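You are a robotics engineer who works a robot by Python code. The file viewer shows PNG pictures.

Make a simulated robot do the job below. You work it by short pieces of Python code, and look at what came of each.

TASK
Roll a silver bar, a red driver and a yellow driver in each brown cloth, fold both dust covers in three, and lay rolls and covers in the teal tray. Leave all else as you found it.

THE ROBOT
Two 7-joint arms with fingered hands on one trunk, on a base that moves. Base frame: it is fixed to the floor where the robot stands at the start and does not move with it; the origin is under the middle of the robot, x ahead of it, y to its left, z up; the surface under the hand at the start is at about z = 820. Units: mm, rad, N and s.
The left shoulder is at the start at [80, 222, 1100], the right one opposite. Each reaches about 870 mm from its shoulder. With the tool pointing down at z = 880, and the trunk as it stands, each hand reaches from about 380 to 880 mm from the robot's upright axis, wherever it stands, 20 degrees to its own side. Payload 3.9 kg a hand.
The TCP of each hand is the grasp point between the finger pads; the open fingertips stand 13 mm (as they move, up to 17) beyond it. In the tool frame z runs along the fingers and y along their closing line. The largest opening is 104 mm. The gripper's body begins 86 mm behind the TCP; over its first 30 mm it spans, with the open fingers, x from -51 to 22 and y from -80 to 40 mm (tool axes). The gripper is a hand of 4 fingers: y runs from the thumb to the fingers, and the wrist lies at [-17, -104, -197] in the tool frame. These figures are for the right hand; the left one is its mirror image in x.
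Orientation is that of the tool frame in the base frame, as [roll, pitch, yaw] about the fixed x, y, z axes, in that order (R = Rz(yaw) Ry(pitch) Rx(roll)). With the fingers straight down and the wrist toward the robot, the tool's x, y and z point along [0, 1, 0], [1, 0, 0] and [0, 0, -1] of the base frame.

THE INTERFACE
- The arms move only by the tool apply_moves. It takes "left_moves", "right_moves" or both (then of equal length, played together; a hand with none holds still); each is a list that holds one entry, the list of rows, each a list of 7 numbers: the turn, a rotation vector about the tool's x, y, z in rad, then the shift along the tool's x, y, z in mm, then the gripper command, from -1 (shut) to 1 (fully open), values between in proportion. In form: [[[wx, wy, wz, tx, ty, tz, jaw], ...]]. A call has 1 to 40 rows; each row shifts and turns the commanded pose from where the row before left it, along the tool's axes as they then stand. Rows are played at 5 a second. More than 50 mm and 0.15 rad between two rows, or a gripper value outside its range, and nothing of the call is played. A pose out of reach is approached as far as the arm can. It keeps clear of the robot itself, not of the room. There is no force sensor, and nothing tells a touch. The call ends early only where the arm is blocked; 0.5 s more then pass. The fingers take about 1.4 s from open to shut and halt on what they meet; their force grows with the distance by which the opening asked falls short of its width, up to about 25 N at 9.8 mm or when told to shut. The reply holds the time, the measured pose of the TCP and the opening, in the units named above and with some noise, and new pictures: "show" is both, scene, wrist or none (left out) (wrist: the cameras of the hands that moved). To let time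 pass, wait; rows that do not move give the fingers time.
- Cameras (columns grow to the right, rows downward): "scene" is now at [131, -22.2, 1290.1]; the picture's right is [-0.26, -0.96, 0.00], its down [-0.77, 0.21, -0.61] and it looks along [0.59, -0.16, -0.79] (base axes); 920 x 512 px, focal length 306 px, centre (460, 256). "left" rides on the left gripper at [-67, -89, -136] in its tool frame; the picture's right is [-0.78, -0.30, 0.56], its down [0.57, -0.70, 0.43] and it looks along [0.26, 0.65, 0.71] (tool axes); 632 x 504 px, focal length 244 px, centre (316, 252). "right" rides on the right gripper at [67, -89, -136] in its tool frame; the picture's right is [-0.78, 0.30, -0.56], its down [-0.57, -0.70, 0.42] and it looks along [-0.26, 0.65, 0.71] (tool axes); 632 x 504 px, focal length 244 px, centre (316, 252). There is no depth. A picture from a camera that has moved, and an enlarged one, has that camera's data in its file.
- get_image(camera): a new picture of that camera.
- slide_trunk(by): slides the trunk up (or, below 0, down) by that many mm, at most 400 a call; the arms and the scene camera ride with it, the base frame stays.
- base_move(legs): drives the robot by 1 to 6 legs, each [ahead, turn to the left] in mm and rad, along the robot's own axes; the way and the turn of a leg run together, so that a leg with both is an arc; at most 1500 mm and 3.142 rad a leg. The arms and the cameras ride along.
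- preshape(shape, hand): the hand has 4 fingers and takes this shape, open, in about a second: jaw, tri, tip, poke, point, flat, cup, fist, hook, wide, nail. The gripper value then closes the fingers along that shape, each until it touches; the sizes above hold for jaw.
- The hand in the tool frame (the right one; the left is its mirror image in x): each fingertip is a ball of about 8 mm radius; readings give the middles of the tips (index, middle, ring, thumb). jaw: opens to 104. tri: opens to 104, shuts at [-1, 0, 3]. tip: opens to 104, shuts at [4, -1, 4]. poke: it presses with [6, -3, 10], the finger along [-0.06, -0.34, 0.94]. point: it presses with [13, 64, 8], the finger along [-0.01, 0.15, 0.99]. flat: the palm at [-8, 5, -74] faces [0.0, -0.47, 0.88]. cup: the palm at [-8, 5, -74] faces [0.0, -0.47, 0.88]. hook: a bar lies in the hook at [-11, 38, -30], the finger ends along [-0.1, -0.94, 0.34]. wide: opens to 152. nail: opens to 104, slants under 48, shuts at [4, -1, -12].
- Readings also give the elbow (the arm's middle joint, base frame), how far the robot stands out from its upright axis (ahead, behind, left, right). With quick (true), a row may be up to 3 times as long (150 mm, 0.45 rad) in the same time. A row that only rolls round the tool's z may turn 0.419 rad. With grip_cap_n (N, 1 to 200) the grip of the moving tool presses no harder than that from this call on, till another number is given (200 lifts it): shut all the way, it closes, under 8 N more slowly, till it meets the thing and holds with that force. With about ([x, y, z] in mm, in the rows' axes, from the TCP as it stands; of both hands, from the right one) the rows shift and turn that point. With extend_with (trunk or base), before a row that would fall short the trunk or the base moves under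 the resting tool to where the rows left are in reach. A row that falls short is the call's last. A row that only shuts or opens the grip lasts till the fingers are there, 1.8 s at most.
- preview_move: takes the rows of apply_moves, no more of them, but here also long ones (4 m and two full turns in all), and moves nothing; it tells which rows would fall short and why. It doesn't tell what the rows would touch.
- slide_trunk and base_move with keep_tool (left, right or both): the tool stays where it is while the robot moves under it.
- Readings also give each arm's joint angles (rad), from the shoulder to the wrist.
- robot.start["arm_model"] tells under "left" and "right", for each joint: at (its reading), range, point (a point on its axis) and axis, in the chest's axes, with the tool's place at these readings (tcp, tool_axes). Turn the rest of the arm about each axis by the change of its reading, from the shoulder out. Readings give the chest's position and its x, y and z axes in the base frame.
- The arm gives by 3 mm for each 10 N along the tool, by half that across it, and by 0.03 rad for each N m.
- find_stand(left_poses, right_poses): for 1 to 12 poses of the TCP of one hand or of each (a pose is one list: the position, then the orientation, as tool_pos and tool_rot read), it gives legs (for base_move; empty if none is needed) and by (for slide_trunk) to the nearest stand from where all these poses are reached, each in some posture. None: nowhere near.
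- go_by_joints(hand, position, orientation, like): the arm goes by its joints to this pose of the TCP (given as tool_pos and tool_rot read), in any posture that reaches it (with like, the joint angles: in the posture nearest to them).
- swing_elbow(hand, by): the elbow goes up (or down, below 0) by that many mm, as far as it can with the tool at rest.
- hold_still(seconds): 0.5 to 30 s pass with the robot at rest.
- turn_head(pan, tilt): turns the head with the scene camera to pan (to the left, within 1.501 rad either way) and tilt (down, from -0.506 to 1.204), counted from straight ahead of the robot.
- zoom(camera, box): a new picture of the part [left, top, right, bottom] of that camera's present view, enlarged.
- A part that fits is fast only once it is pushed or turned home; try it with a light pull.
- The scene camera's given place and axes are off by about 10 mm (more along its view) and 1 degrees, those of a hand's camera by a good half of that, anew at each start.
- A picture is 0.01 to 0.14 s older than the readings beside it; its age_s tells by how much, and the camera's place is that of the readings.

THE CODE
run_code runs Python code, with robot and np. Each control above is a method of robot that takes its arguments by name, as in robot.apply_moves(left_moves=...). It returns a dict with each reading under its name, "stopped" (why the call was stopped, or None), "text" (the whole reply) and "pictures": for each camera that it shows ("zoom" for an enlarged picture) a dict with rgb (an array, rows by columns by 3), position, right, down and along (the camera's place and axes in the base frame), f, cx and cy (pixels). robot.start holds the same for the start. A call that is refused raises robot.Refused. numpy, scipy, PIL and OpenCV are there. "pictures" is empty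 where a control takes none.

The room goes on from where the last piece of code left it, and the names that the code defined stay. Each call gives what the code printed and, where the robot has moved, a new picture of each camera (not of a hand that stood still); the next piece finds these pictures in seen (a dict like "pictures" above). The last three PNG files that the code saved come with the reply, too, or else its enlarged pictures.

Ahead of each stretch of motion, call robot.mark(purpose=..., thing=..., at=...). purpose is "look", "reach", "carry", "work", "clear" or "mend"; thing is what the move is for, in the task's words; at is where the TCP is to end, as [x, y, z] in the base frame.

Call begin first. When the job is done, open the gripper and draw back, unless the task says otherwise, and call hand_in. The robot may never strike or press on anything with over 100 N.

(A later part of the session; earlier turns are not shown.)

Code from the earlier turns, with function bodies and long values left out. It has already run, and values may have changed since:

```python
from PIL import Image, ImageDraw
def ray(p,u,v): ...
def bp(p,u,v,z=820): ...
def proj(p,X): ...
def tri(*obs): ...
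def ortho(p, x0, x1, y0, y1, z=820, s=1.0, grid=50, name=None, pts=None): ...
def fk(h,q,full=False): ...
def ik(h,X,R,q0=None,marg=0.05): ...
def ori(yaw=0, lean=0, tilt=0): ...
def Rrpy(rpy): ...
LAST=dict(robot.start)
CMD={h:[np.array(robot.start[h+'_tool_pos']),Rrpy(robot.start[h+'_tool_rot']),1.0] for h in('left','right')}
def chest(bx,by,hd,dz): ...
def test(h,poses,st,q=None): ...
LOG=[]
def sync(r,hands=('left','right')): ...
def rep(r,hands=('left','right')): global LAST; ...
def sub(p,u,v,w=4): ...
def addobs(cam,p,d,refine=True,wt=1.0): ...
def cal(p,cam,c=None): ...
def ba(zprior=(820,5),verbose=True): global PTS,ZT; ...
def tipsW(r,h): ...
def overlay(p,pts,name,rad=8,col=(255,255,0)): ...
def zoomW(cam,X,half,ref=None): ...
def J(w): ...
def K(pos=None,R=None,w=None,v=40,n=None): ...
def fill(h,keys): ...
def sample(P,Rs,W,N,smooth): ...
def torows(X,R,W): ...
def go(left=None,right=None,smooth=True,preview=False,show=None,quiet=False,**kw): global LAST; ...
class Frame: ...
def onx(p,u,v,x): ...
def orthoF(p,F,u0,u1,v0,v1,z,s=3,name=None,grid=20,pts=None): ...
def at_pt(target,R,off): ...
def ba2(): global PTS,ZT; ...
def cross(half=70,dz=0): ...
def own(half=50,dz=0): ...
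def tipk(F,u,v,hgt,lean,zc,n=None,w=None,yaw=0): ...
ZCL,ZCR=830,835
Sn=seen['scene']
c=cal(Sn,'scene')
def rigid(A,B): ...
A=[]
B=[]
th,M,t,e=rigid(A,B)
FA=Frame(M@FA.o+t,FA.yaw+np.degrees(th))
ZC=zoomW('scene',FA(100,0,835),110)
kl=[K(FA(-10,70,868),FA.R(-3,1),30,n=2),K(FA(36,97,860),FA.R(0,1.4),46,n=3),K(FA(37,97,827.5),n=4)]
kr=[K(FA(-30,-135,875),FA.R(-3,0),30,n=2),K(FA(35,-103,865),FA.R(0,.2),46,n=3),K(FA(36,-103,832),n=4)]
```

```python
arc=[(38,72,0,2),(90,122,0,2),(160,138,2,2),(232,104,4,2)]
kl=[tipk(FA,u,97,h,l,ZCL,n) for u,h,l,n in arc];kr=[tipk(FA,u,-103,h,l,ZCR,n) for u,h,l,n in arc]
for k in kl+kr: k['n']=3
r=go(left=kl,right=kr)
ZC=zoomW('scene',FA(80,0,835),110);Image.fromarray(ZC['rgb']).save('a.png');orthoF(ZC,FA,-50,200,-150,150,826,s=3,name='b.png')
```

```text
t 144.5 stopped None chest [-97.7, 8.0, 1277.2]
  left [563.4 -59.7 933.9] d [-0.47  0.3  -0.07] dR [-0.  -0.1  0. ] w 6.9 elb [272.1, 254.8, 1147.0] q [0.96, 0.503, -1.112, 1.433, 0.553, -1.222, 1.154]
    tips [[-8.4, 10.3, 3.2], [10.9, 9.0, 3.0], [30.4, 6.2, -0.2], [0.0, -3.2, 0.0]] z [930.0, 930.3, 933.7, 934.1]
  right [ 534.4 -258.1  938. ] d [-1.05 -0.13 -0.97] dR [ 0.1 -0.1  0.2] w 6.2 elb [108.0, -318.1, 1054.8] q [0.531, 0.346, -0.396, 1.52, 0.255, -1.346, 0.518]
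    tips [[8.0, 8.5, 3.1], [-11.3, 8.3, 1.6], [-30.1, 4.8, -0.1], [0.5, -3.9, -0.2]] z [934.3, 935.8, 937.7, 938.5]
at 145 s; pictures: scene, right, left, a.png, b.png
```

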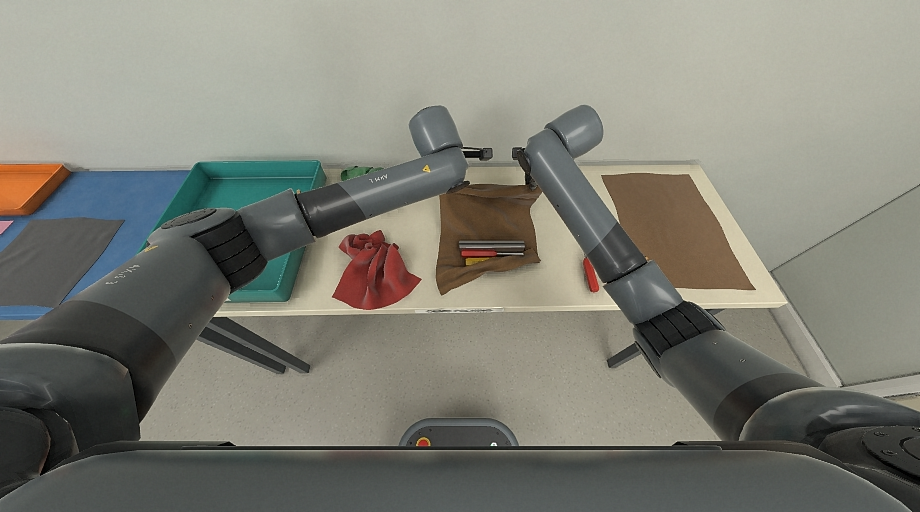

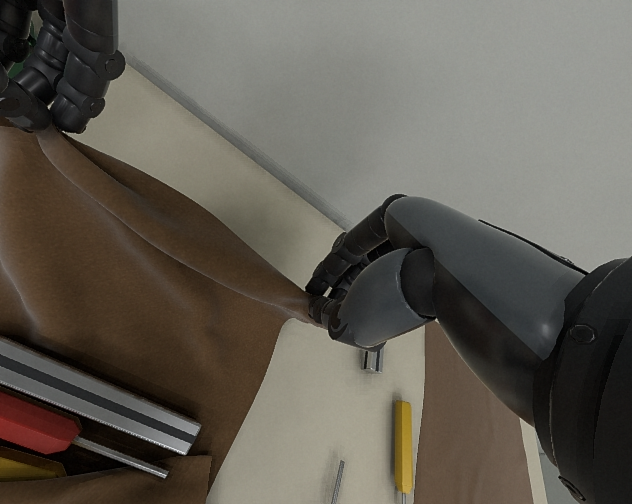

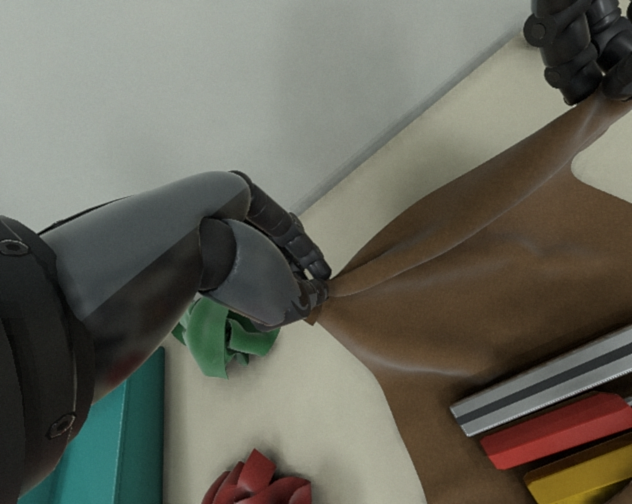

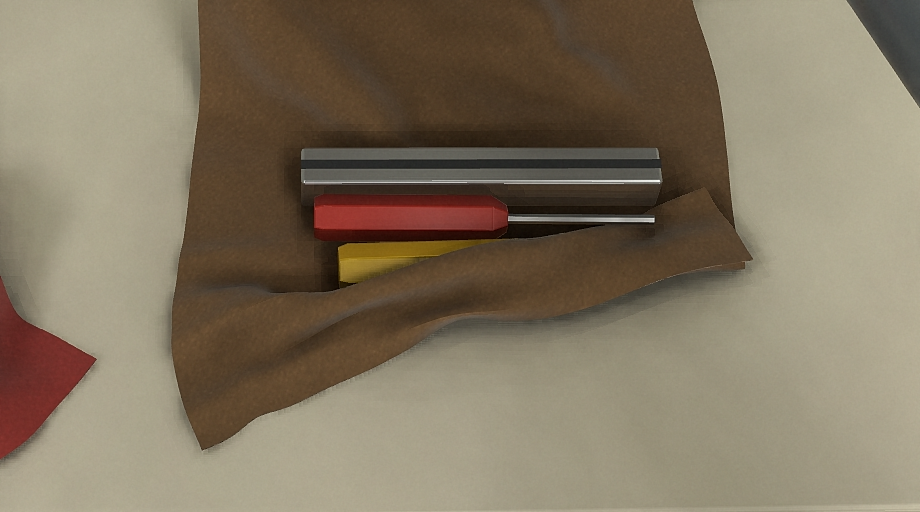

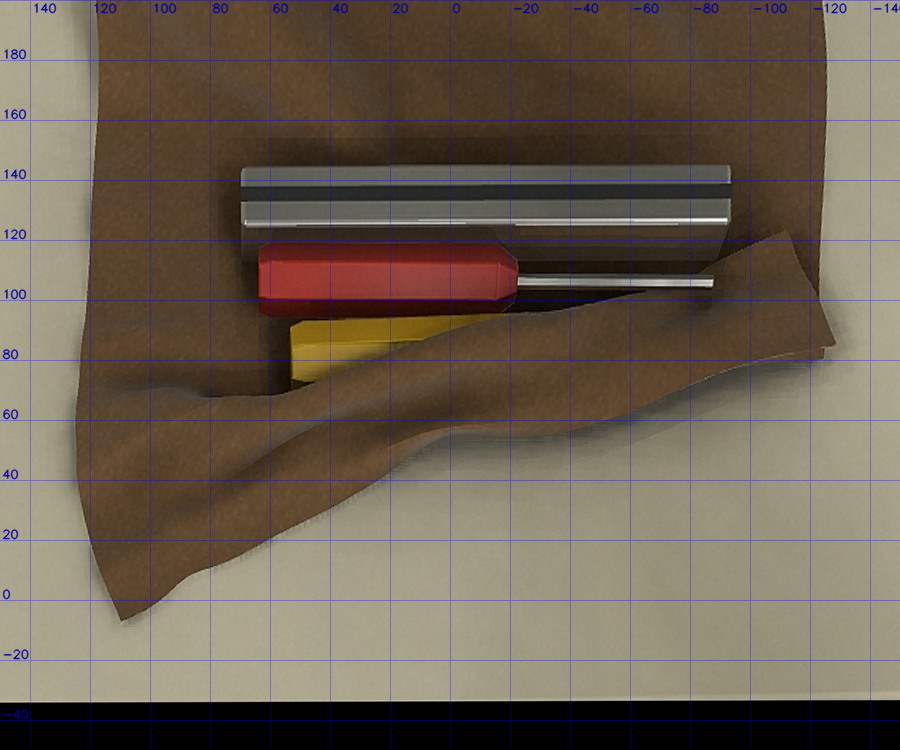

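```python
arc=[(285,55,6,3),(312,18,10,3),(322,6,12,2)]
kl=[tipk(FA,u,97,h,l,ZCL+1,n) for u,h,l,n in arc];kr=[tipk(FA,u,-105,h,l,ZCR+1,n) for u,h,l,n in arc]
kl+=[K(kl[-1]['pos']+[0,0,5],w=34,n=2),K(FA(310,105,880),FA.R(0,4),44,n=2),K(FA(200,135,900),FA.R(0,2),n=3)]
kr+=[K(kr[-1]['pos']+[0,0,5],w=34,n=2),K(FA(310,-112,885),FA.R(0,4),44,n=2),K(FA(200,-140,900),FA.R(0,2),n=3)]
r=go(left=kl,right=kr)
ZC=zoomW('scene',FA(180,0,835),200);Image.fromarray(ZC['rgb']).save('a.png');orthoF(ZC,FA,-50,400,-170,170,826,s=2.2,name='b.png')
```

```text
t 146.6 stopped None chest [-97.3, 8.0, 1277.7]
  left [637.9 -70.8 857.8] d [101.17 -53.09 -42.2 ] dR [0.8 6.8 0. ] w 5.8 elb [262.9, 97.1, 1175.8] q [1.218, 0.012, -1.304, 0.339, 1.026, -0.803, 0.745]
    tips [[-8.4, 10.3, 3.2], [11.5, 8.8, 2.8], [30.4, 6.2, -0.2], [0.4, -2.3, 0.0]] z [853.1, 853.7, 857.0, 858.2]
  right [ 614.5 -271.3  852.9] d [116.85  18.62 -47.1 ] dR [1.1 7.9 0.1] w 6.2 elb [200.9, -259.1, 1132.9] q [0.944, 0.195, -0.475, 0.595, 0.436, -0.965, 0.38]
    tips [[8.0, 8.5, 3.1], [-11.3, 8.3, 1.6], [-30.1, 4.8, -0.1], [0.5, -3.9, -0.2]] z [848.4, 849.9, 852.2, 853.8]
at 147 s; pictures: scene, right, left, a.png, b.png
```

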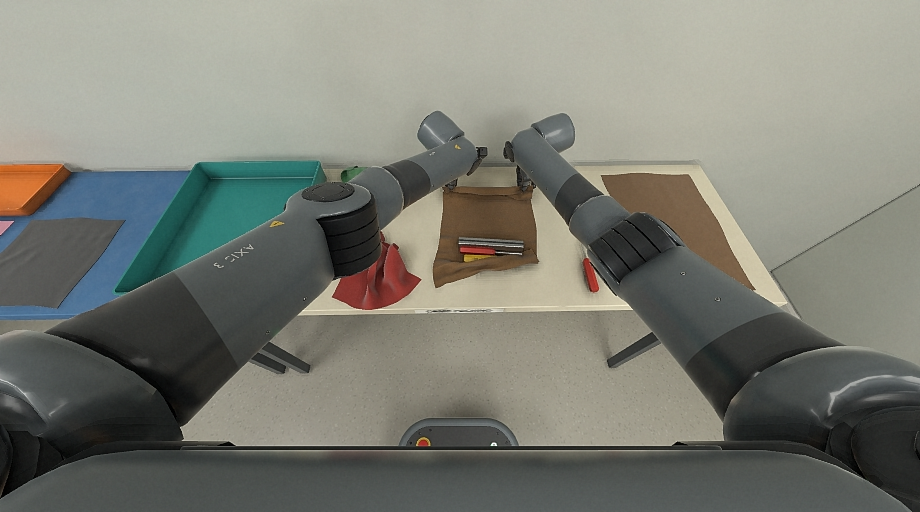

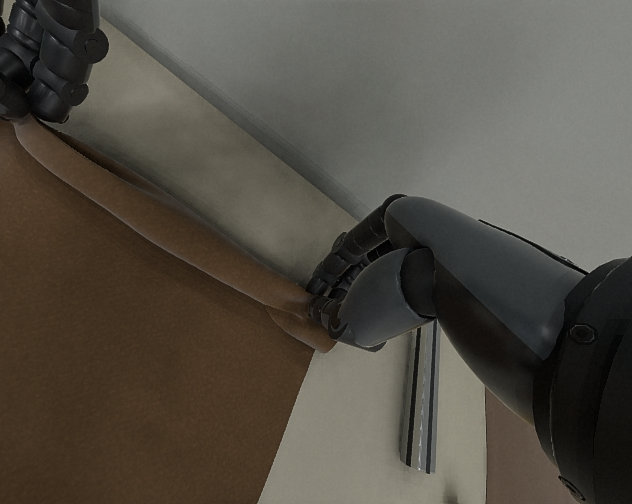

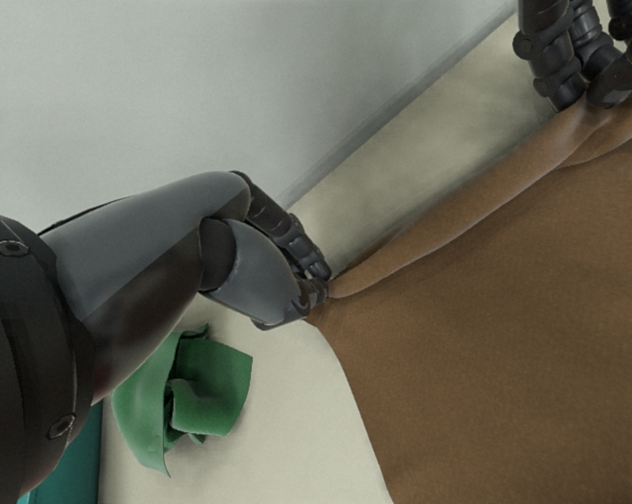

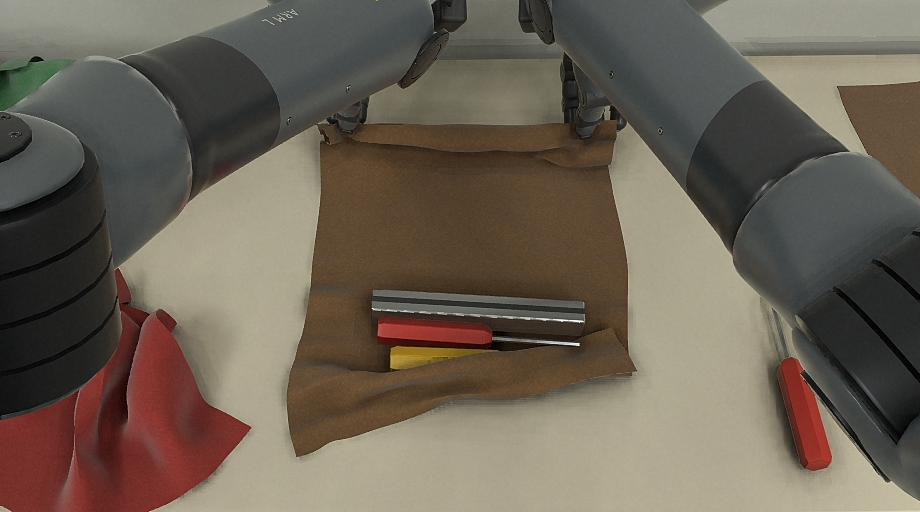

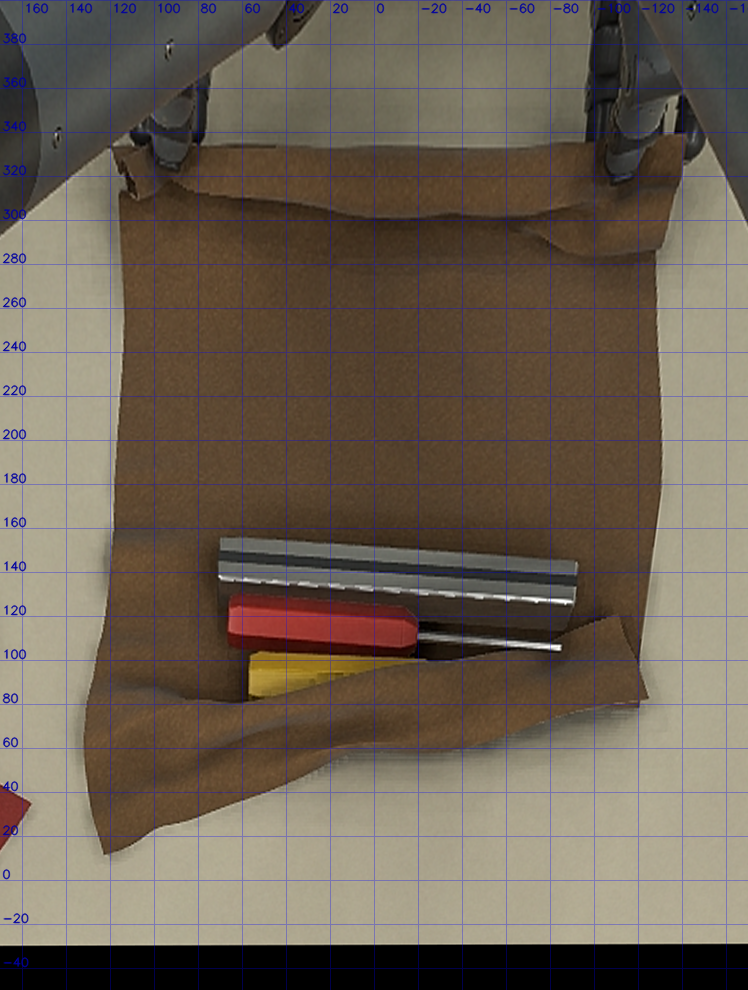

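```python
print([l for l in r['text'].split('\n') if not any(l.startswith(k) for k in('left_','right_','chest','head','trunk','robot x','stands','clock'))])
sync(r)
for h in CMD: CMD[h][2]=0.
_go=go
def go(left=None,right=None,**kw):
    r=_go(left=left,right=right,**kw)
    if not kw.get('preview'):
        extra=[l for l in r['text'].split('\n') if l and not any(l.startswith(k) for k in('left_','right_','chest','head','trunk','robot x','stands','clock'))]
        if extra: print('EXTRA',extra)
        for h,k in(('left',left),('right',right)):
            if k and np.linalg.norm(np.array(r[h+'_tool_pos'])-CMD[h][0])>9:
                rep(r);sync(r);raise RuntimeError('fell short')
    return r
def gop(left=None,right=None,**kw):
    r=_go(left=left,right=right,preview=True,smooth=kw.get('smooth',True))
    if 'every row' not in r['text']: raise RuntimeError('not in reach')
    return go(left=left,right=right,**kw)
kl=[K(FA(303,97,842),FA.R(0,2),n=2),K(FA(301,97,845),w=34,n=2),K(FA(290,105,885),FA.R(0,0),44,n=2),K(FA(200,140,900),FA.R(0,0),n=3)]
kr=[K(FA(311,-105,846),FA.R(0,2),n=2),K(FA(309,-105,849),w=34,n=2),K(FA(295,-112,888),FA.R(0,0),44,n=2),K(FA(200,-140,900),FA.R(0,0),n=3)]
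r=gop(left=kl,right=kr)
ZC=zoomW('scene',FA(180,0,835),200);orthoF(ZC,FA,-50,400,-170,170,826,s=2.2,name='b.png')
ZN=zoomW('scene',FA(70,-40,835),70);Image.fromarray(ZN['rgb']).save('a.png')
```

```text
['left hand out of reach, approached as far as the arm can: row 6 (row 6: the arm is stretched; short by 11.0 mm and 0.017 rad)', "left joints allow a turn about the tool's z of: [0.175, 0.0]", "right joints allow a turn about the tool's z of: [0.349, -0.349]"]
9 rows: every row is in reach
left fingertips at the last pose, as now bent (base frame): [[545.0, -22.0, 898.0], [546.0, -3.0, 898.0], [547.0, 16.0, 901.0], [535.0, -12.0, 901.0]]
right fingertips at the last pose, as now bent (base frame): [[508.0, -283.0, 899.0], [504.0, -302.0, 900.0], [498.0, -320.0, 902.0], [494.0, -289.0, 902.0]]
t 149.8 stopped None chest [-97.1, 7.8, 1277.0]
  left [535.1 -12.6 901.4] d [-2.34  0.16  1.4 ] dR [ 0.4 -0.1 -0.1] w 42.1 elb [240.1, 308.2, 1121.9] q [0.78, 0.639, -1.112, 1.628, 0.374, -1.173, 1.218]
    tips [[-8.4, 29.0, 3.6], [11.3, 30.0, 4.6], [31.9, 29.4, 0.7], [0.1, -29.8, 2.7]] z [897.8, 896.9, 901.0, 898.7]
  right [ 497.  -288.9  901.8] d [-0.65  1.02  1.8 ] dR [-0.1 -0.1  0.1] w 42.8 elb [50.8, -339.9, 1032.9] q [0.333, 0.421, -0.393, 1.658, 0.208, -1.215, 0.525]
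    tips [[8.6, 30.4, 3.9], [-11.1, 30.7, 4.1], [-32.7, 28.9, -0.2], [-0.8, -31.9, 3.2]] z [897.9, 897.8, 902.1, 898.6]
EXTRA ["left joints allow a turn about the tool's z of: [2.094, -1.745]", "right joints allow a turn about the tool's z of: [2.269, -2.094]"]
at 150 s; pictures: scene, right, left, b.png, a.png
```

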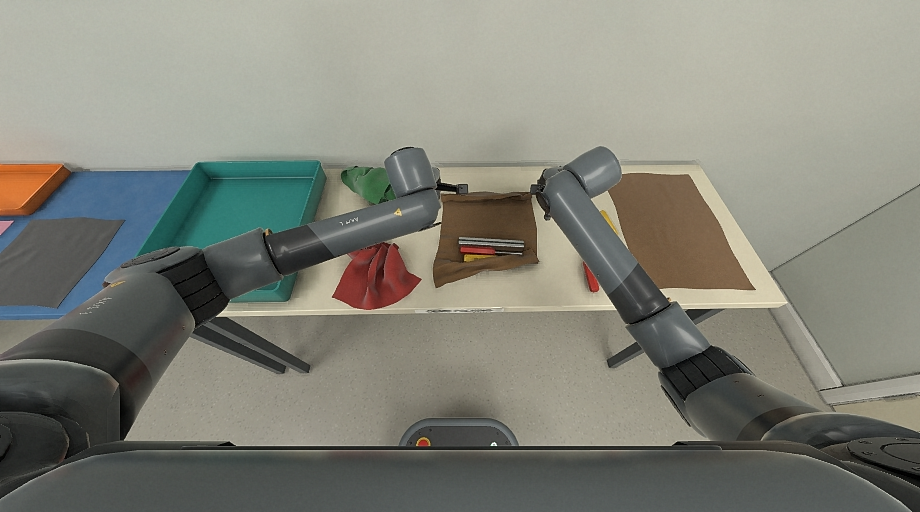

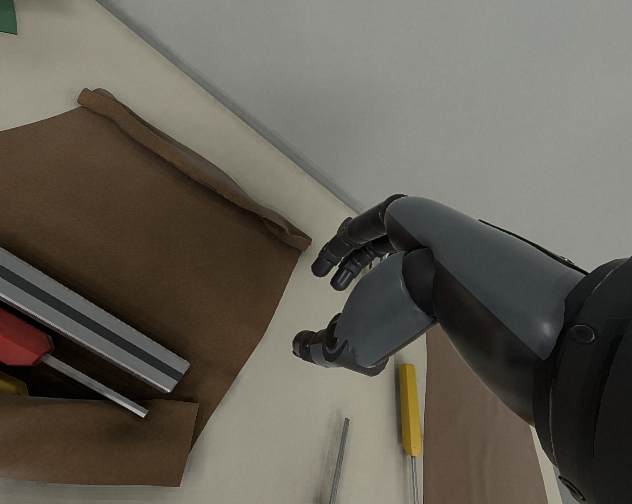

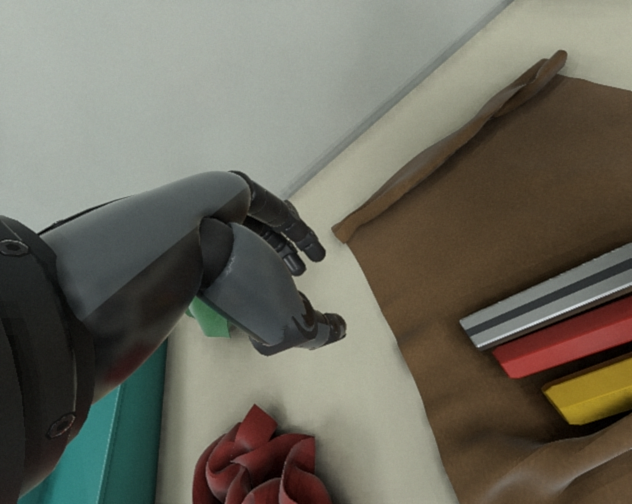

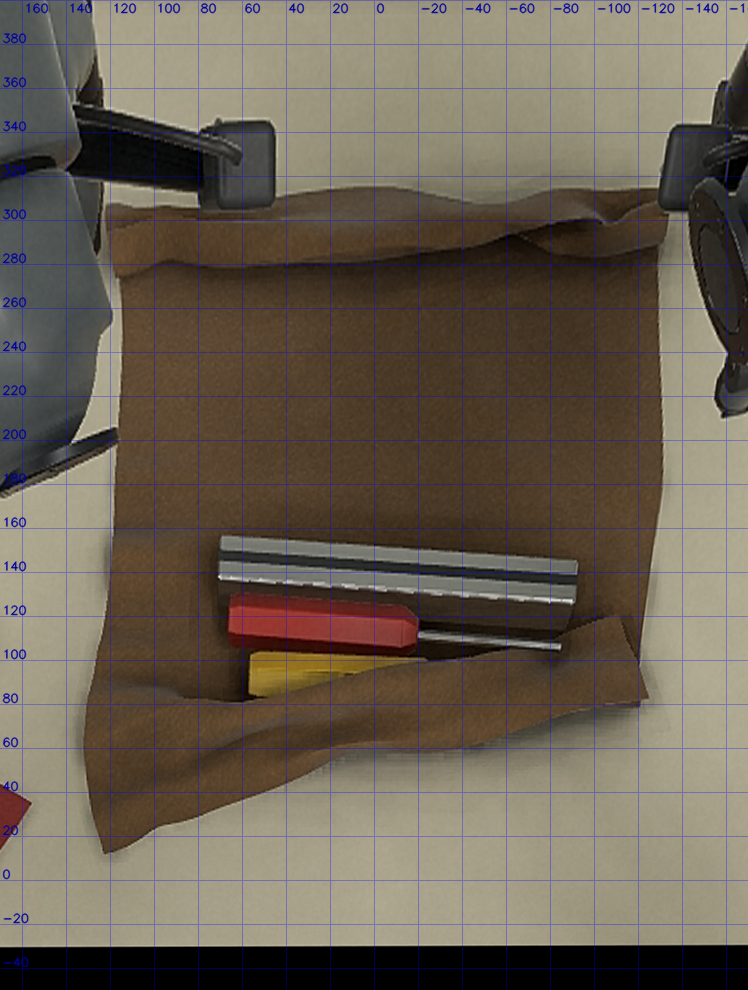

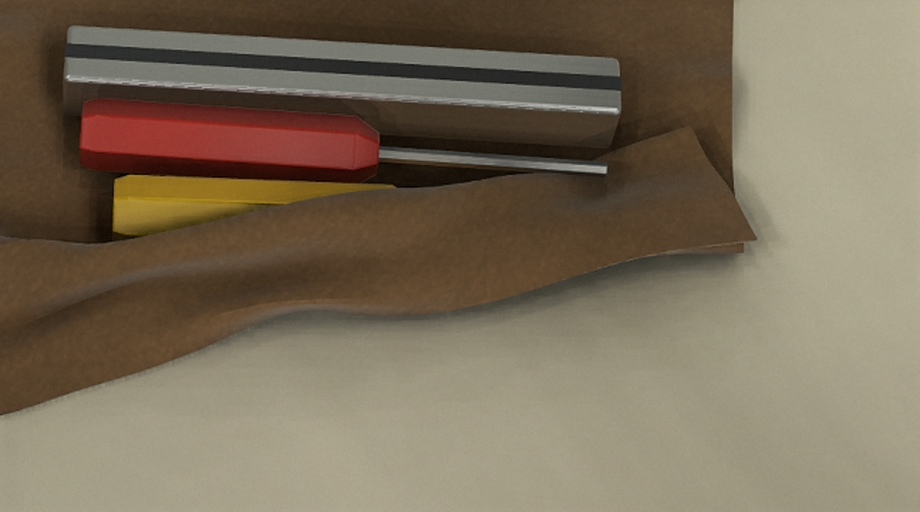

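```python
def go(left=None,right=None,**kw):
    r=_go(left=left,right=right,**kw)
    if not kw.get('preview'):
        extra=[l for l in r['text'].split('\n') if l and 'joints allow' not in l and not any(l.startswith(k) for k in('left_','right_','chest','head','trunk','robot x','stands','clock'))]
        if extra: print('EXTRA',extra)
        for h,k in(('left',left),('right',right)):
            if k and np.linalg.norm(np.array(r[h+'_tool_pos'])-CMD[h][0])>9:
                rep(r);sync(r);raise RuntimeError('fell short')
    return r
def gop(left=None,right=None,**kw):
    import io,contextlib
    b=io.StringIO()
    with contextlib.redirect_stdout(b): r=_go(left=left,right=right,preview=True,smooth=kw.get('smooth',True))
    if 'every row' not in r['text']: print(b.getvalue());raise RuntimeError('not in reach')
    return go(left=left,right=right,**kw)
kl=[K(FA(90,135,895),FA.R(0,-12),40,n=3),K(FA(10,125,880),FA.R(0,-25),n=3)]
kr=[K(FA(100,-110,895),FA.R(0,-18),40,n=3),K(FA(35,-80,868),FA.R(0,-40),n=3)]
r=gop(left=kl,right=kr)
ZR=zoomW('right',FA(65,-30,835),100);ZL=zoomW('left',FA(55,0,835),120);Image.fromarray(np.hstack([ZL['rgb'],ZR['rgb']])).save('a.png')
```

```text
t 152.3 stopped None chest [-97.4, 8.6, 1276.8]
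  left [346.8  -0.9 880.2] d [-0.43 -0.29  0.2 ] dR [ 0.1 -0.  -0.2] w 40.5 elb [130.9, 379.1, 1068.9] q [0.349, 0.778, -1.4, 2.044, -0.653, -1.328, 1.717]
    tips [[-8.9, 27.9, 4.5], [10.8, 27.7, 3.9], [32.1, 27.9, 0.1], [0.4, -29.0, 2.6]] z [887.9, 888.4, 892.0, 865.6]
  right [ 343.  -206.7  869.4] d [0.15 0.39 1.4 ] dR [ 0.   0.2 -0.1] w 41.4 elb [-182.1, -299.0, 1022.9] q [-0.443, 0.398, -0.506, 1.85, -1.518, -0.449, 1.778]
    tips [[9.1, 26.4, 4.0], [-11.1, 28.3, 4.0], [-31.9, 27.8, -0.3], [-0.7, -28.6, 2.3]] z [883.2, 884.4, 887.4, 849.3]
at 152 s; pictures: scene, right, left, a.png
```

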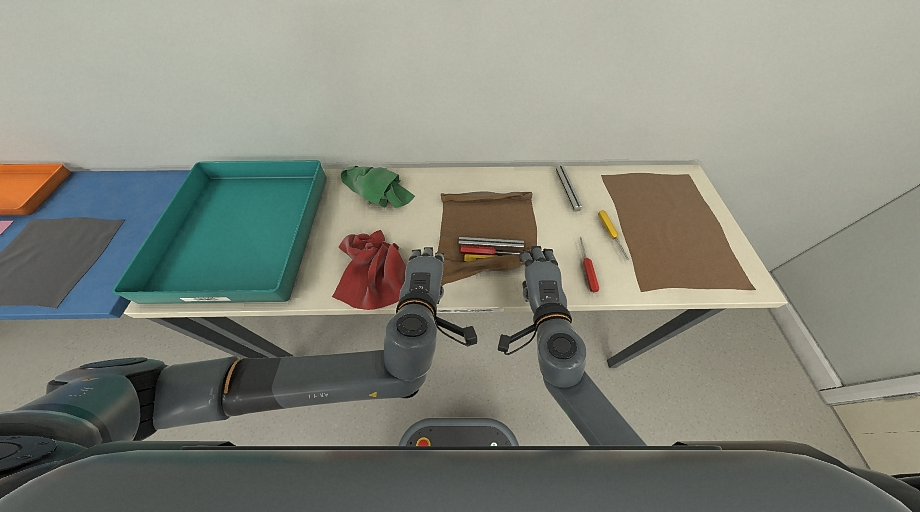

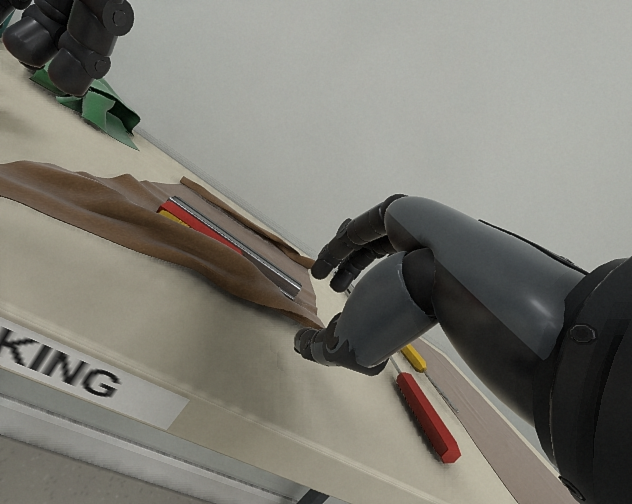

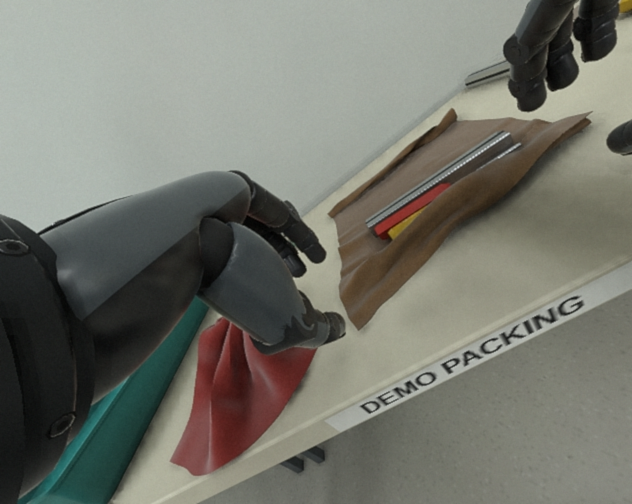

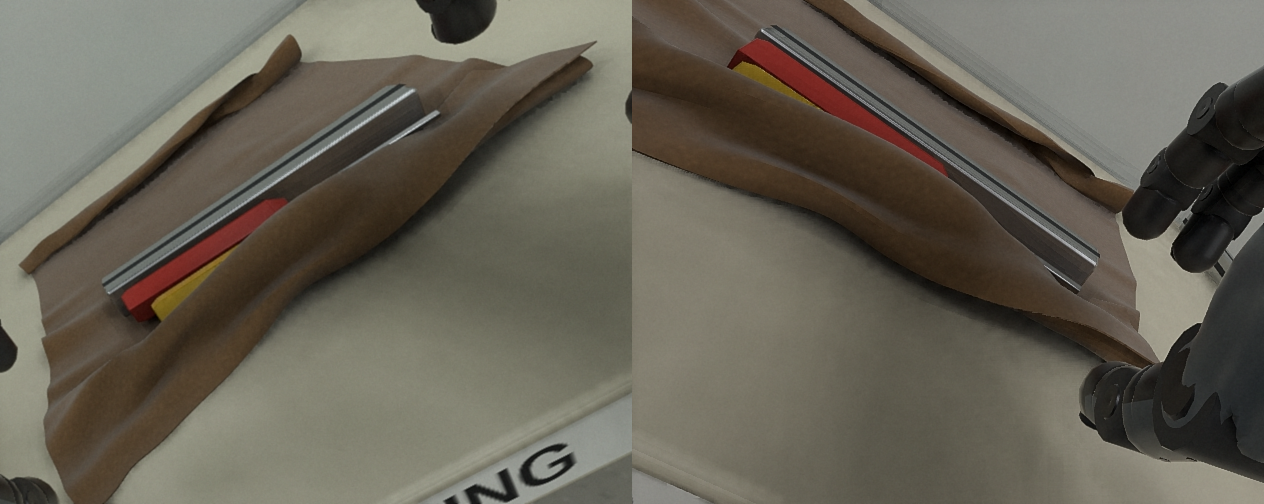

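```python
import inspect
ps=robot.get_image(camera='scene')['pictures']['scene']
pl=robot.get_image(camera='left')['pictures']['left']
pr=robot.get_image(camera='right')['pictures']['right']
Image.fromarray(ps['rgb']).resize((1840,1024),Image.LANCZOS).save('s.png')
Image.fromarray(np.hstack([pl['rgb'],pr['rgb']])).resize((1896,756),Image.LANCZOS).save('h.png')
z=zoomW('scene',FA(170,0,822),230)
orthoF(z,FA,-40,430,-200,200,822,s=2.5,name='o.png')
```

```text
at 152 s; pictures: s.png, h.png, o.png
```

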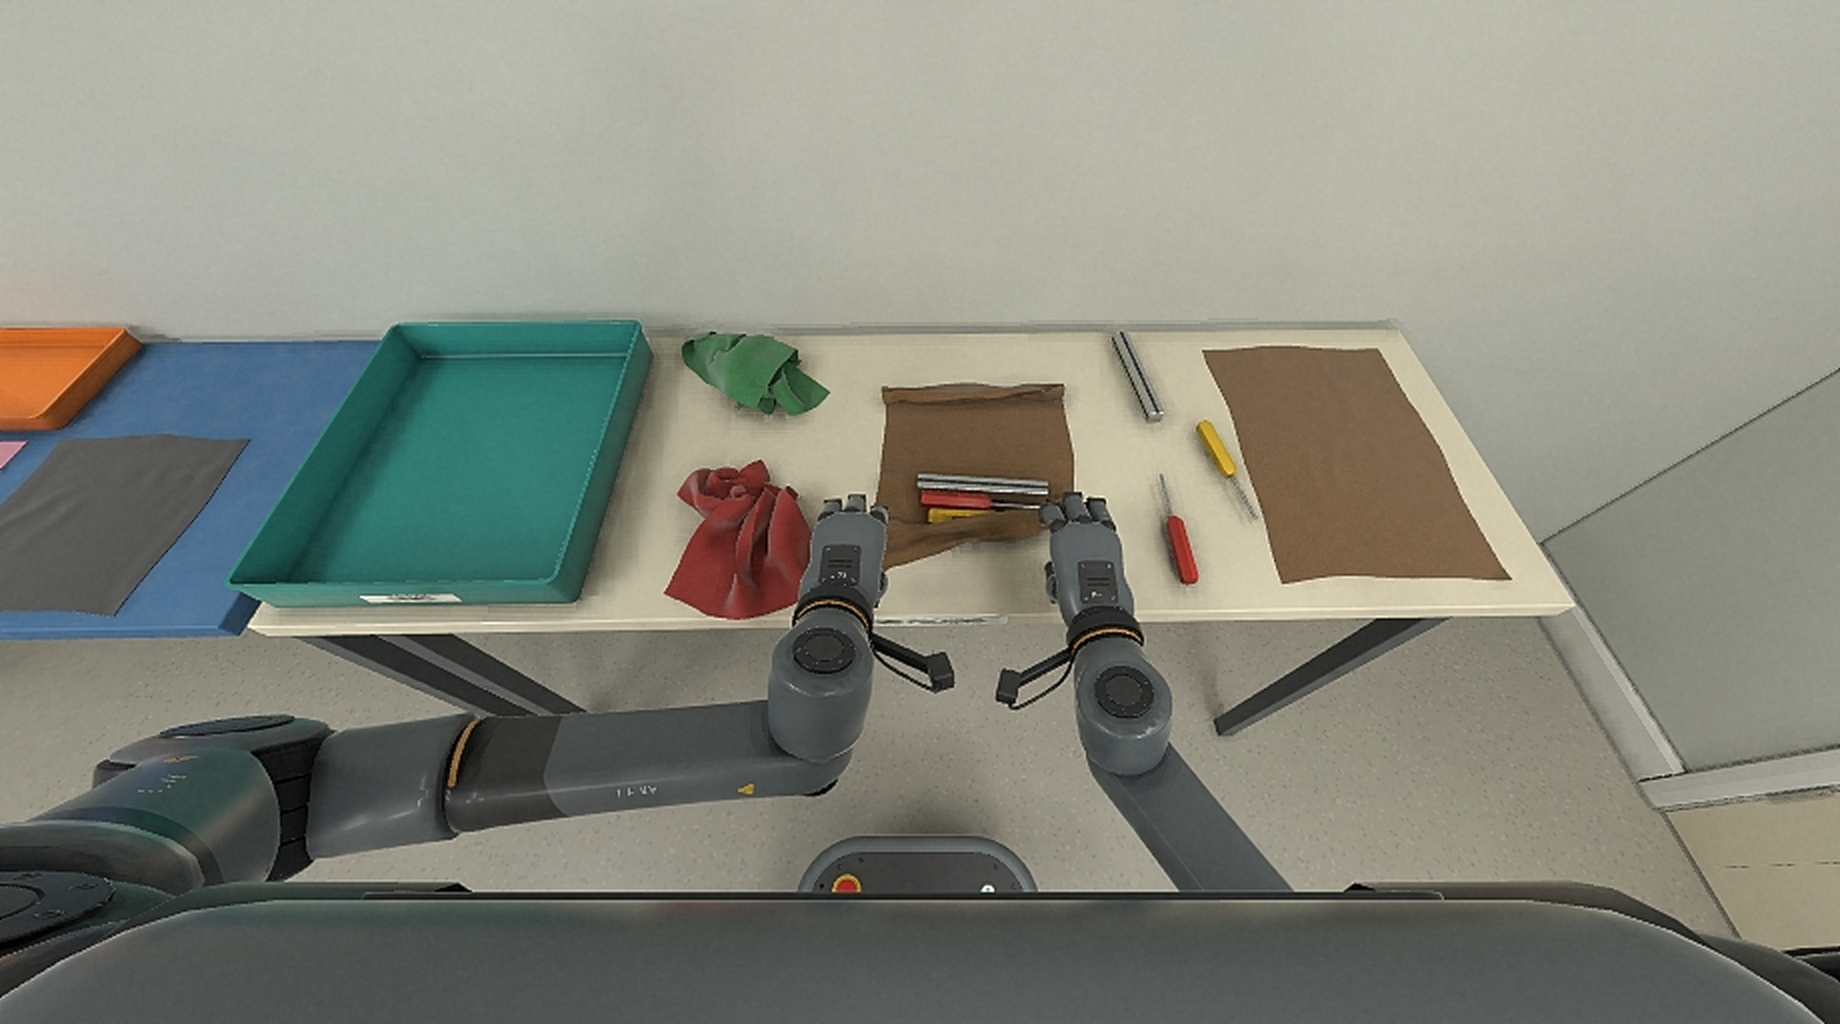

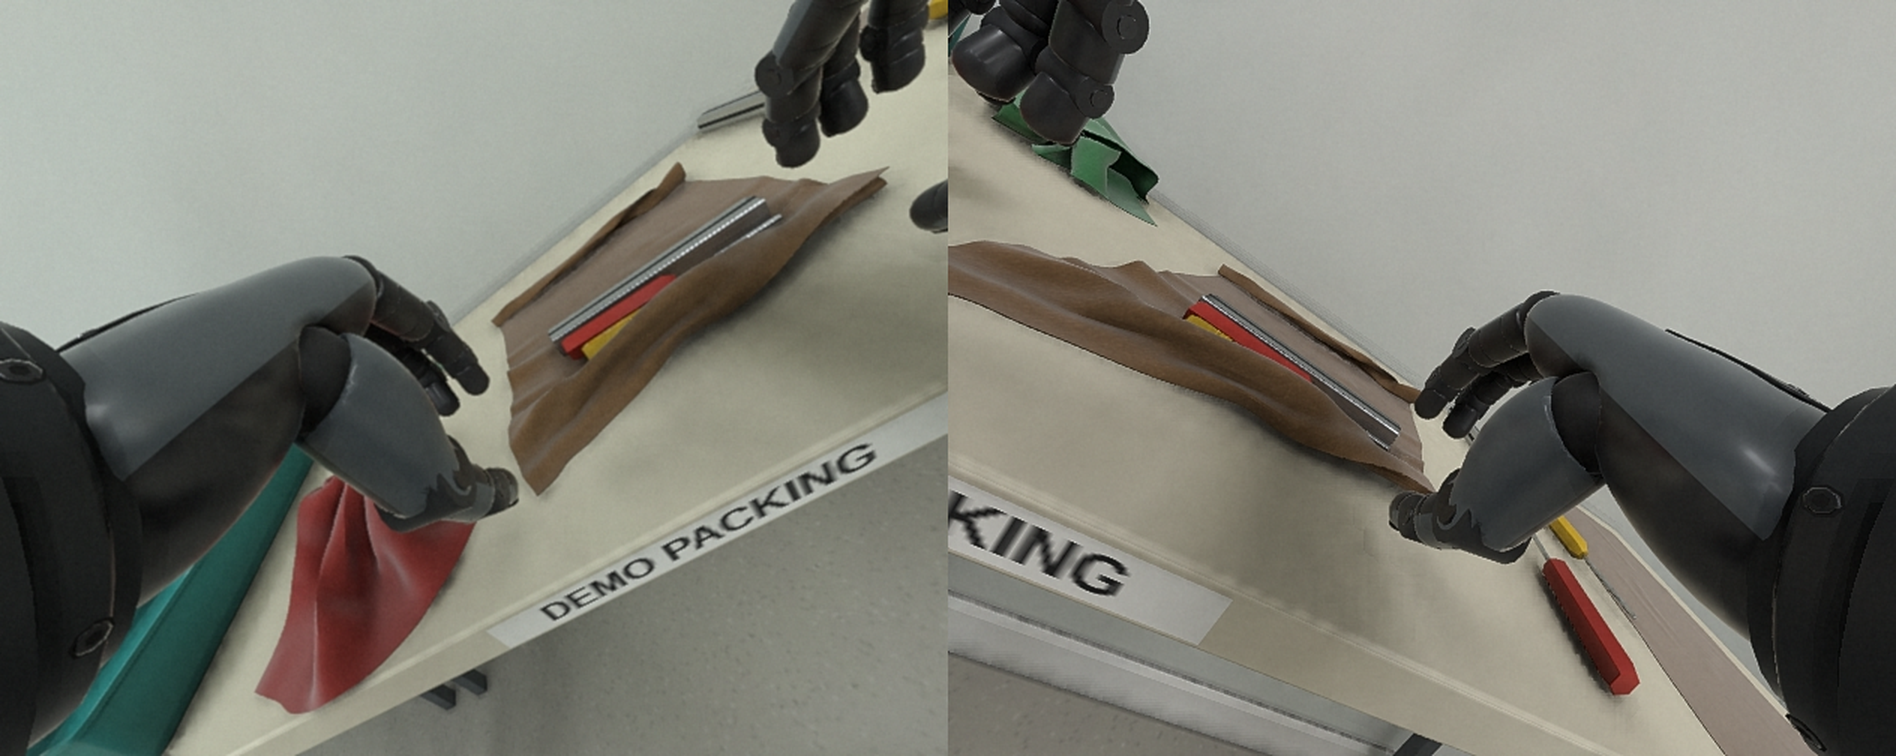

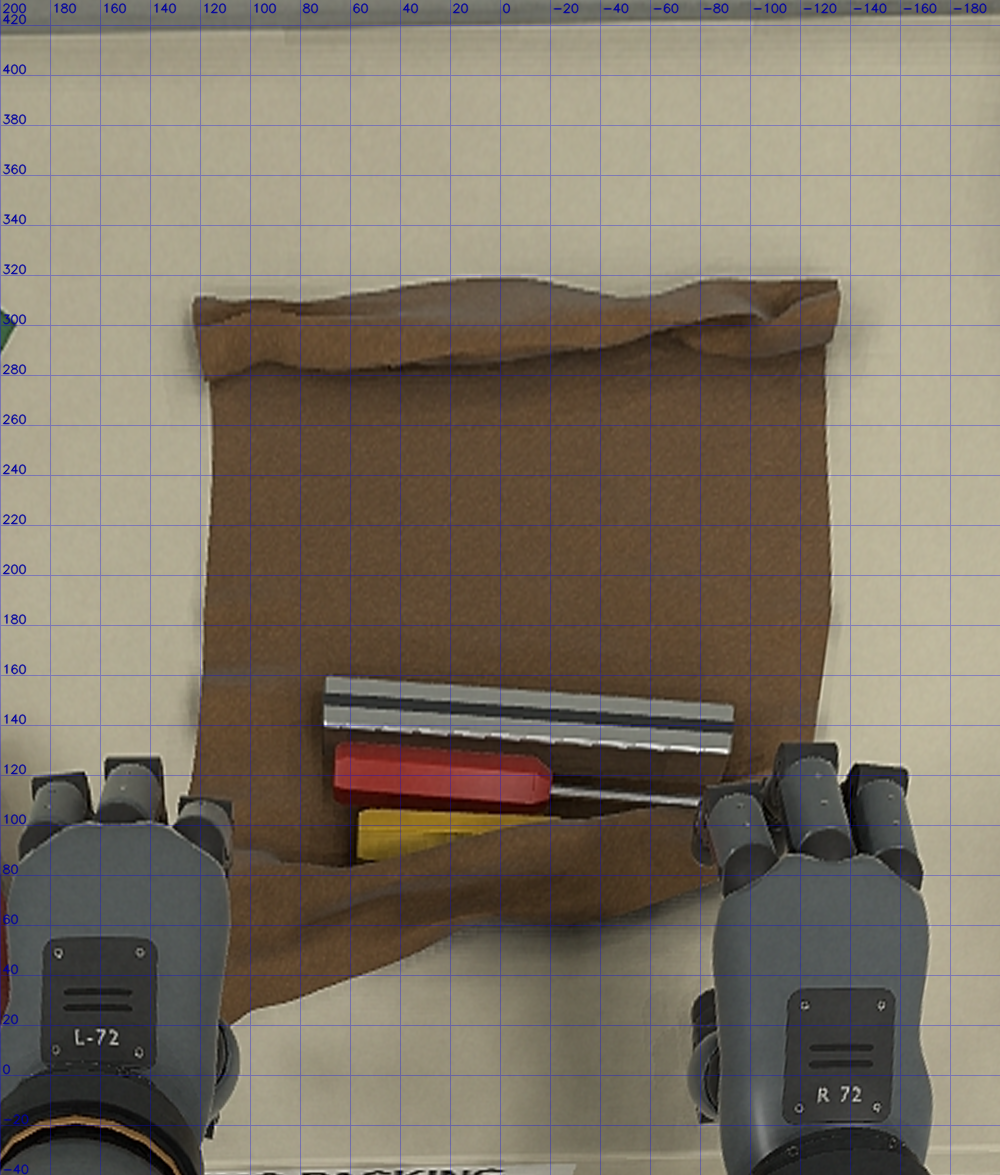

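```python
seenw={}
for r in LOG:
    for h in('left','right'):
        if h+'_fingertips' in r:
            w=round(r[h+'_grip_width'])
            seenw[(h,w)]=r[h+'_fingertips']
for k in sorted(seenw): print(k,seenw[k])
a=zoomW('left',FA(70,-50,830),110)['rgb'];b=zoomW('right',FA(60,30,830),110)['rgb']
Image.fromarray(np.hstack([a,b])).save('x.png')
print(LAST.keys())
```

```text
('left', 0) [[-7.4, 6.9, 4.1], [10.6, 5.1, 4.9], [29.8, 3.4, 0.4], [1.2, -2.5, 2.3]]
('left', 2) [[-8.1, 10.1, 4.1], [11.2, 8.8, 4.3], [29.6, 5.1, 1.2], [0.2, -7.3, 3.6]]
('left', 5) [[-7.2, 8.0, 3.0], [10.6, 5.7, 2.2], [29.7, 5.3, 0.7], [-1.3, -6.1, 1.3]]
('left', 6) [[-8.4, 10.3, 3.2], [11.5, 8.8, 2.8], [30.4, 6.2, -0.2], [0.4, -2.3, 0.0]]
('left', 7) [[-8.4, 10.3, 3.2], [10.9, 9.0, 3.0], [30.4, 6.2, -0.2], [0.0, -3.2, 0.0]]
('left', 9) [[-7.8, 11.4, 2.3], [11.3, 9.9, 1.6], [30.7, 9.2, -1.0], [0.1, -1.8, -0.2]]
('left', 10) [[-6.1, 7.3, 2.1], [11.1, 9.4, 1.5], [30.3, 8.3, 1.1], [0.0, -1.8, -0.6]]
('left', 13) [[-7.7, 13.9, 4.0], [11.3, 14.2, 4.0], [30.0, 12.3, -0.4], [0.4, -19.5, 2.6]]
('left', 14) [[-7.7, 13.9, 4.0], [11.3, 14.2, 4.0], [30.0, 12.3, -0.4], [0.4, -19.5, 2.6]]
('left', 15) [[-8.1, 14.0, 4.3], [10.7, 12.8, 4.4], [30.4, 8.8, 1.1], [-0.2, -16.8, 2.7]]
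('left', 19) [[-8.4, 17.9, 4.6], [11.1, 16.2, 3.4], [30.7, 14.3, -0.4], [-1.0, -14.2, 2.3]]
('left', 20) [[-8.4, 17.9, 4.6], [11.1, 16.2, 3.4], [30.7, 14.3, -0.4], [-0.3, -14.5, 1.3]]
('left', 22) [[-7.0, 16.3, 3.6], [10.4, 18.2, 3.0], [31.1, 19.7, 1.5], [0.8, -19.6, 3.1]]
('left', 23) [[-7.8, 15.2, 2.1], [11.4, 19.2, 2.4], [31.1, 17.9, 1.2], [-0.9, -11.1, 0.9]]
('left', 24) [[-8.3, 18.7, 4.3], [11.5, 20.6, 4.2], [30.8, 20.3, -0.4], [-0.5, -20.8, 2.9]]
('left', 26) [[-9.1, 19.7, 3.8], [11.4, 20.9, 3.4], [31.0, 18.7, 0.1], [-0.4, -19.6, 3.4]]
('left', 29) [[-9.1, 21.9, 3.1], [10.7, 22.5, 3.1], [31.1, 22.4, -0.7], [0.2, -23.1, 3.4]]
('left', 30) [[-8.7, 23.1, 3.9], [10.2, 21.7, 3.6], [31.1, 22.4, -0.7], [0.2, -23.1, 3.4]]
('left', 33) [[-9.9, 25.4, 3.9], [11.4, 24.6, 3.7], [32.0, 24.5, 1.3], [-0.4, -26.2, 3.1]]
('left', 34) [[-8.7, 25.5, 2.9], [10.7, 26.4, 4.5], [31.8, 26.2, 0.2], [-0.6, -27.1, 3.4]]
('left', 39) [[-9.5, 27.2, 3.1], [11.1, 26.3, 3.7], [32.0, 26.3, 0.8], [-0.4, -28.0, 3.1]]
('left', 40) [[-8.9, 27.9, 4.5], [10.8, 27.7, 3.9], [32.1, 27.9, 0.1], [0.4, -29.0, 2.6]]
('left', 41) [[-9.3, 27.2, 3.8], [11.4, 28.3, 3.8], [32.6, 28.5, 0.9], [0.1, -30.2, 2.9]]
('left', 42) [[-8.4, 29.0, 3.6], [11.3, 30.0, 4.6], [31.9, 29.4, 0.7], [0.1, -29.8, 2.7]]
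('left', 45) [[-10.0, 31.5, 3.9], [10.2, 30.5, 4.8], [32.1, 31.3, -0.5], [-0.2, -31.1, 2.3]]
('left', 48) [[-9.8, 33.4, 4.1], [11.6, 32.7, 4.5], [32.4, 32.3, 1.9], [-0.2, -34.0, 2.9]]
('left', 50) [[-9.6, 31.6, 3.2], [10.8, 32.0, 4.8], [31.7, 31.3, 0.3], [-0.4, -32.6, 3.3]]
('left', 58) [[-9.9, 37.3, 4.0], [10.3, 36.6, 3.3], [32.6, 37.8, 1.0], [-0.4, -38.5, 3.2]]
('left', 67) [[-10.6, 41.0, 3.6], [11.1, 41.5, 4.6], [33.5, 41.9, 0.1], [0.9, -42.8, 3.0]]
('left', 104) [[-13.5, 58.9, 3.2], [10.8, 59.6, 4.3], [34.9, 59.2, -0.3], [-0.1, -59.5, 1.3]]
('right', 0) [[7.2, 5.4, 3.9], [-10.5, 4.2, 3.6], [-30.4, 3.7, 0.2], [-0.6, -4.0, 1.6]]
('right', 4) [[8.3, 9.3, 4.1], [-11.2, 7.8, 2.4], [-29.7, 2.9, -0.2], [0.6, -4.2, 1.3]]
('right', 6) [[8.0, 8.5, 3.1], [-11.3, 8.3, 1.6], [-30.1, 4.8, -0.1], [0.5, -3.9, -0.2]]
('right', 7) [[8.0, 8.5, 3.1], [-11.3, 8.3, 1.6], [-30.0, 5.8, 0.1], [0.5, -3.9, -0.2]]
('right', 8) [[8.0, 10.2, 3.1], [-10.7, 11.6, 3.6], [-30.0, 7.8, 1.2], [0.3, -4.0, 0.5]]
('right', 11) [[8.0, 10.2, 3.1], [-10.6, 13.6, 1.9], [-30.1, 8.2, 1.0], [0.7, -4.2, -0.2]]
('right', 16) [[7.3, 10.9, 2.9], [-11.0, 15.0, 3.4], [-31.5, 12.3, -0.3], [0.9, -6.8, -0.4]]
('right', 17) [[7.9, 11.7, 1.6], [-10.7, 16.1, 1.4], [-30.7, 14.4, -0.4], [0.7, -4.9, -0.6]]
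('right', 21) [[7.8, 16.3, 3.2], [-10.9, 19.1, 2.6], [-31.2, 18.6, 0.4], [0.3, -14.0, 1.7]]
('right', 24) [[7.4, 16.4, 2.7], [-10.4, 18.6, 2.8], [-31.2, 16.0, -0.7], [1.5, -12.6, 1.1]]
('right', 25) [[9.0, 20.2, 4.4], [-10.9, 20.4, 4.5], [-30.8, 20.3, 0.8], [-1.6, -19.8, 2.6]]
('right', 30) [[8.5, 23.2, 4.2], [-11.2, 23.3, 3.8], [-31.5, 22.3, 1.2], [-0.1, -23.1, 2.7]]
('right', 41) [[9.1, 26.4, 4.0], [-11.1, 28.3, 4.0], [-31.9, 27.8, -0.3], [-0.7, -28.6, 2.3]]
('right', 43) [[8.6, 30.4, 3.9], [-11.1, 30.7, 4.1], [-32.7, 28.9, -0.2], [-0.8, -31.9, 3.2]]
('right', 44) [[8.5, 29.9, 4.1], [-10.5, 30.4, 4.6], [-31.7, 30.1, 0.2], [-0.2, -30.9, 3.0]]
('right', 45) [[10.1, 30.5, 3.7], [-11.2, 31.7, 3.0], [-32.0, 31.5, 1.3], [-0.4, -32.0, 2.9]]
('right', 46) [[9.9, 31.0, 4.1], [-11.3, 29.9, 4.2], [-32.0, 30.4, 0.5], [0.1, -31.8, 2.3]]
('right', 48) [[10.0, 32.5, 3.6], [-10.7, 31.7, 3.8], [-32.2, 31.9, 0.1], [0.2, -33.2, 3.0]]
('right', 50) [[10.1, 32.9, 4.2], [-10.7, 31.7, 3.8], [-32.1, 32.8, -0.6], [0.2, -33.9, 2.8]]
('right', 59) [[10.2, 36.8, 3.9], [-11.0, 37.2, 4.2], [-33.9, 36.9, 0.6], [-0.2, -38.9, 2.9]]
('right', 65) [[10.6, 39.8, 4.8], [-10.7, 40.4, 4.6], [-32.9, 37.3, 1.3], [0.2, -38.3, 2.8]]
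('right', 84) [[11.2, 48.2, 3.5], [-10.9, 48.8, 4.0], [-33.7, 49.1, 0.8], [0.0, -46.0, 4.1]]
('right', 86) [[10.7, 48.4, 3.8], [-10.9, 48.8, 4.0], [-33.6, 48.2, 0.7], [0.2, -49.7, 3.7]]
('right', 104) [[12.2, 58.5, 2.8], [-10.2, 60.4, 4.6], [-35.1, 59.9, -0.1], [0.4, -60.3, 1.5]]
dict_keys(['stopped', 'text', 'clock', 'left_tool_pos', 'left_tool_rot', 'left_grip_width', 'left_shape', 'left_fingertips', 'left_joint angles', 'left_elbow', 'right_tool_pos', 'right_tool_rot', 'right_grip_width', 'right_shape', 'right_fingertips', 'right_joint angles', 'right_elbow', "left joints allow a turn about the tool's z of", "right joints allow a turn about the tool's z of", 'trunk travel left (down, up)', 'robot x, y, heading', 'stands out', 'chest position', 'chest axes', 'head pan, tilt', 'pictures'])
at 152 s; pictures: x.png
```

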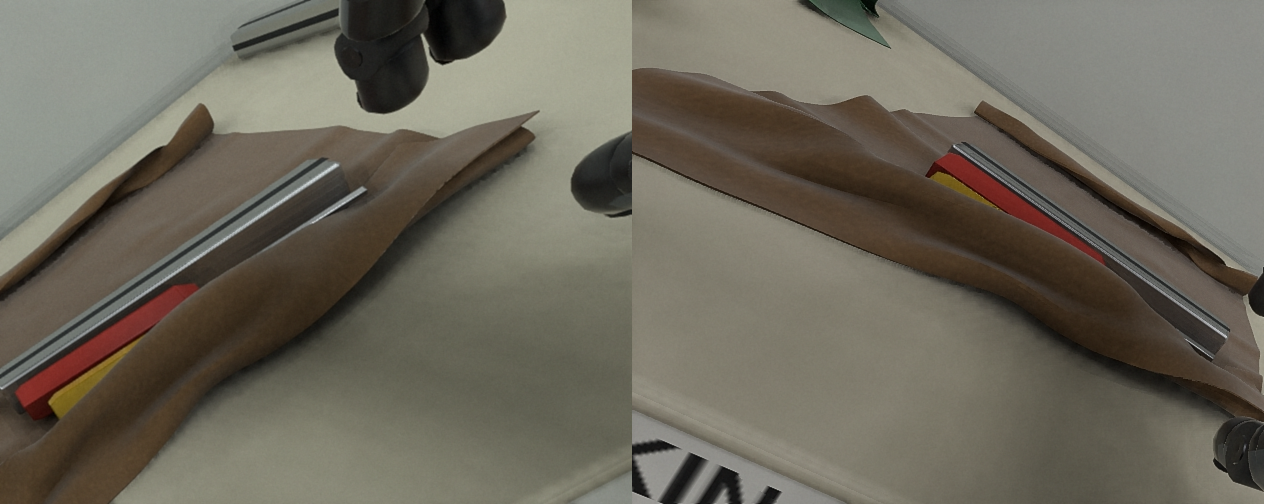

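```python
R=FA.R(20,5)
def fing(F,u,v,z,R,w): # TCP so that index/middle tips are over (u,v); z is the TCP height
    X=F(u,v,z)-R@np.array([0,w/2+8.5,4]);X[2]=z;return X
robot.mark(purpose='mend',thing='brown cloth',at=list(fing(FA,6,-55,835.5,R,48)))
r=gop(right=[K(fing(FA,67,-55,858,R,48),R,48,n=6),K(fing(FA,69,-55,835.5,R,48),n=3),K(n=1),K(fing(FA,6,-55,835.5,R,48),n=7)])
z=zoomW('scene',FA(100,0,822),170)
orthoF(z,FA,-40,230,-170,170,822,s=3,name='o.png')
a=zoomW('left',FA(50,-50,830),110)['rgb'];b=zoomW('right',FA(50,-20,830),110)['rgb']
Image.fromarray(np.hstack([a,b])).save('x.png')
```

```text
t 156.4 stopped None chest [-97.6, 8.1, 1277.3]
  right [ 286.9 -184.4  837.8] d [0.55 0.39 2.3 ] dR [-0.1 -0.2  0.1] w 47.4 elb [-85.0, -412.1, 1058.1] q [-0.065, 0.791, -0.784, 2.197, 0.134, -1.084, 0.679]
    tips [[9.5, 31.2, 5.0], [-10.6, 31.2, 4.3], [-32.8, 31.7, 0.7], [-0.3, -33.2, 2.2]] z [830.2, 830.9, 834.5, 838.4]
at 156 s; pictures: scene, right, o.png, x.png
```

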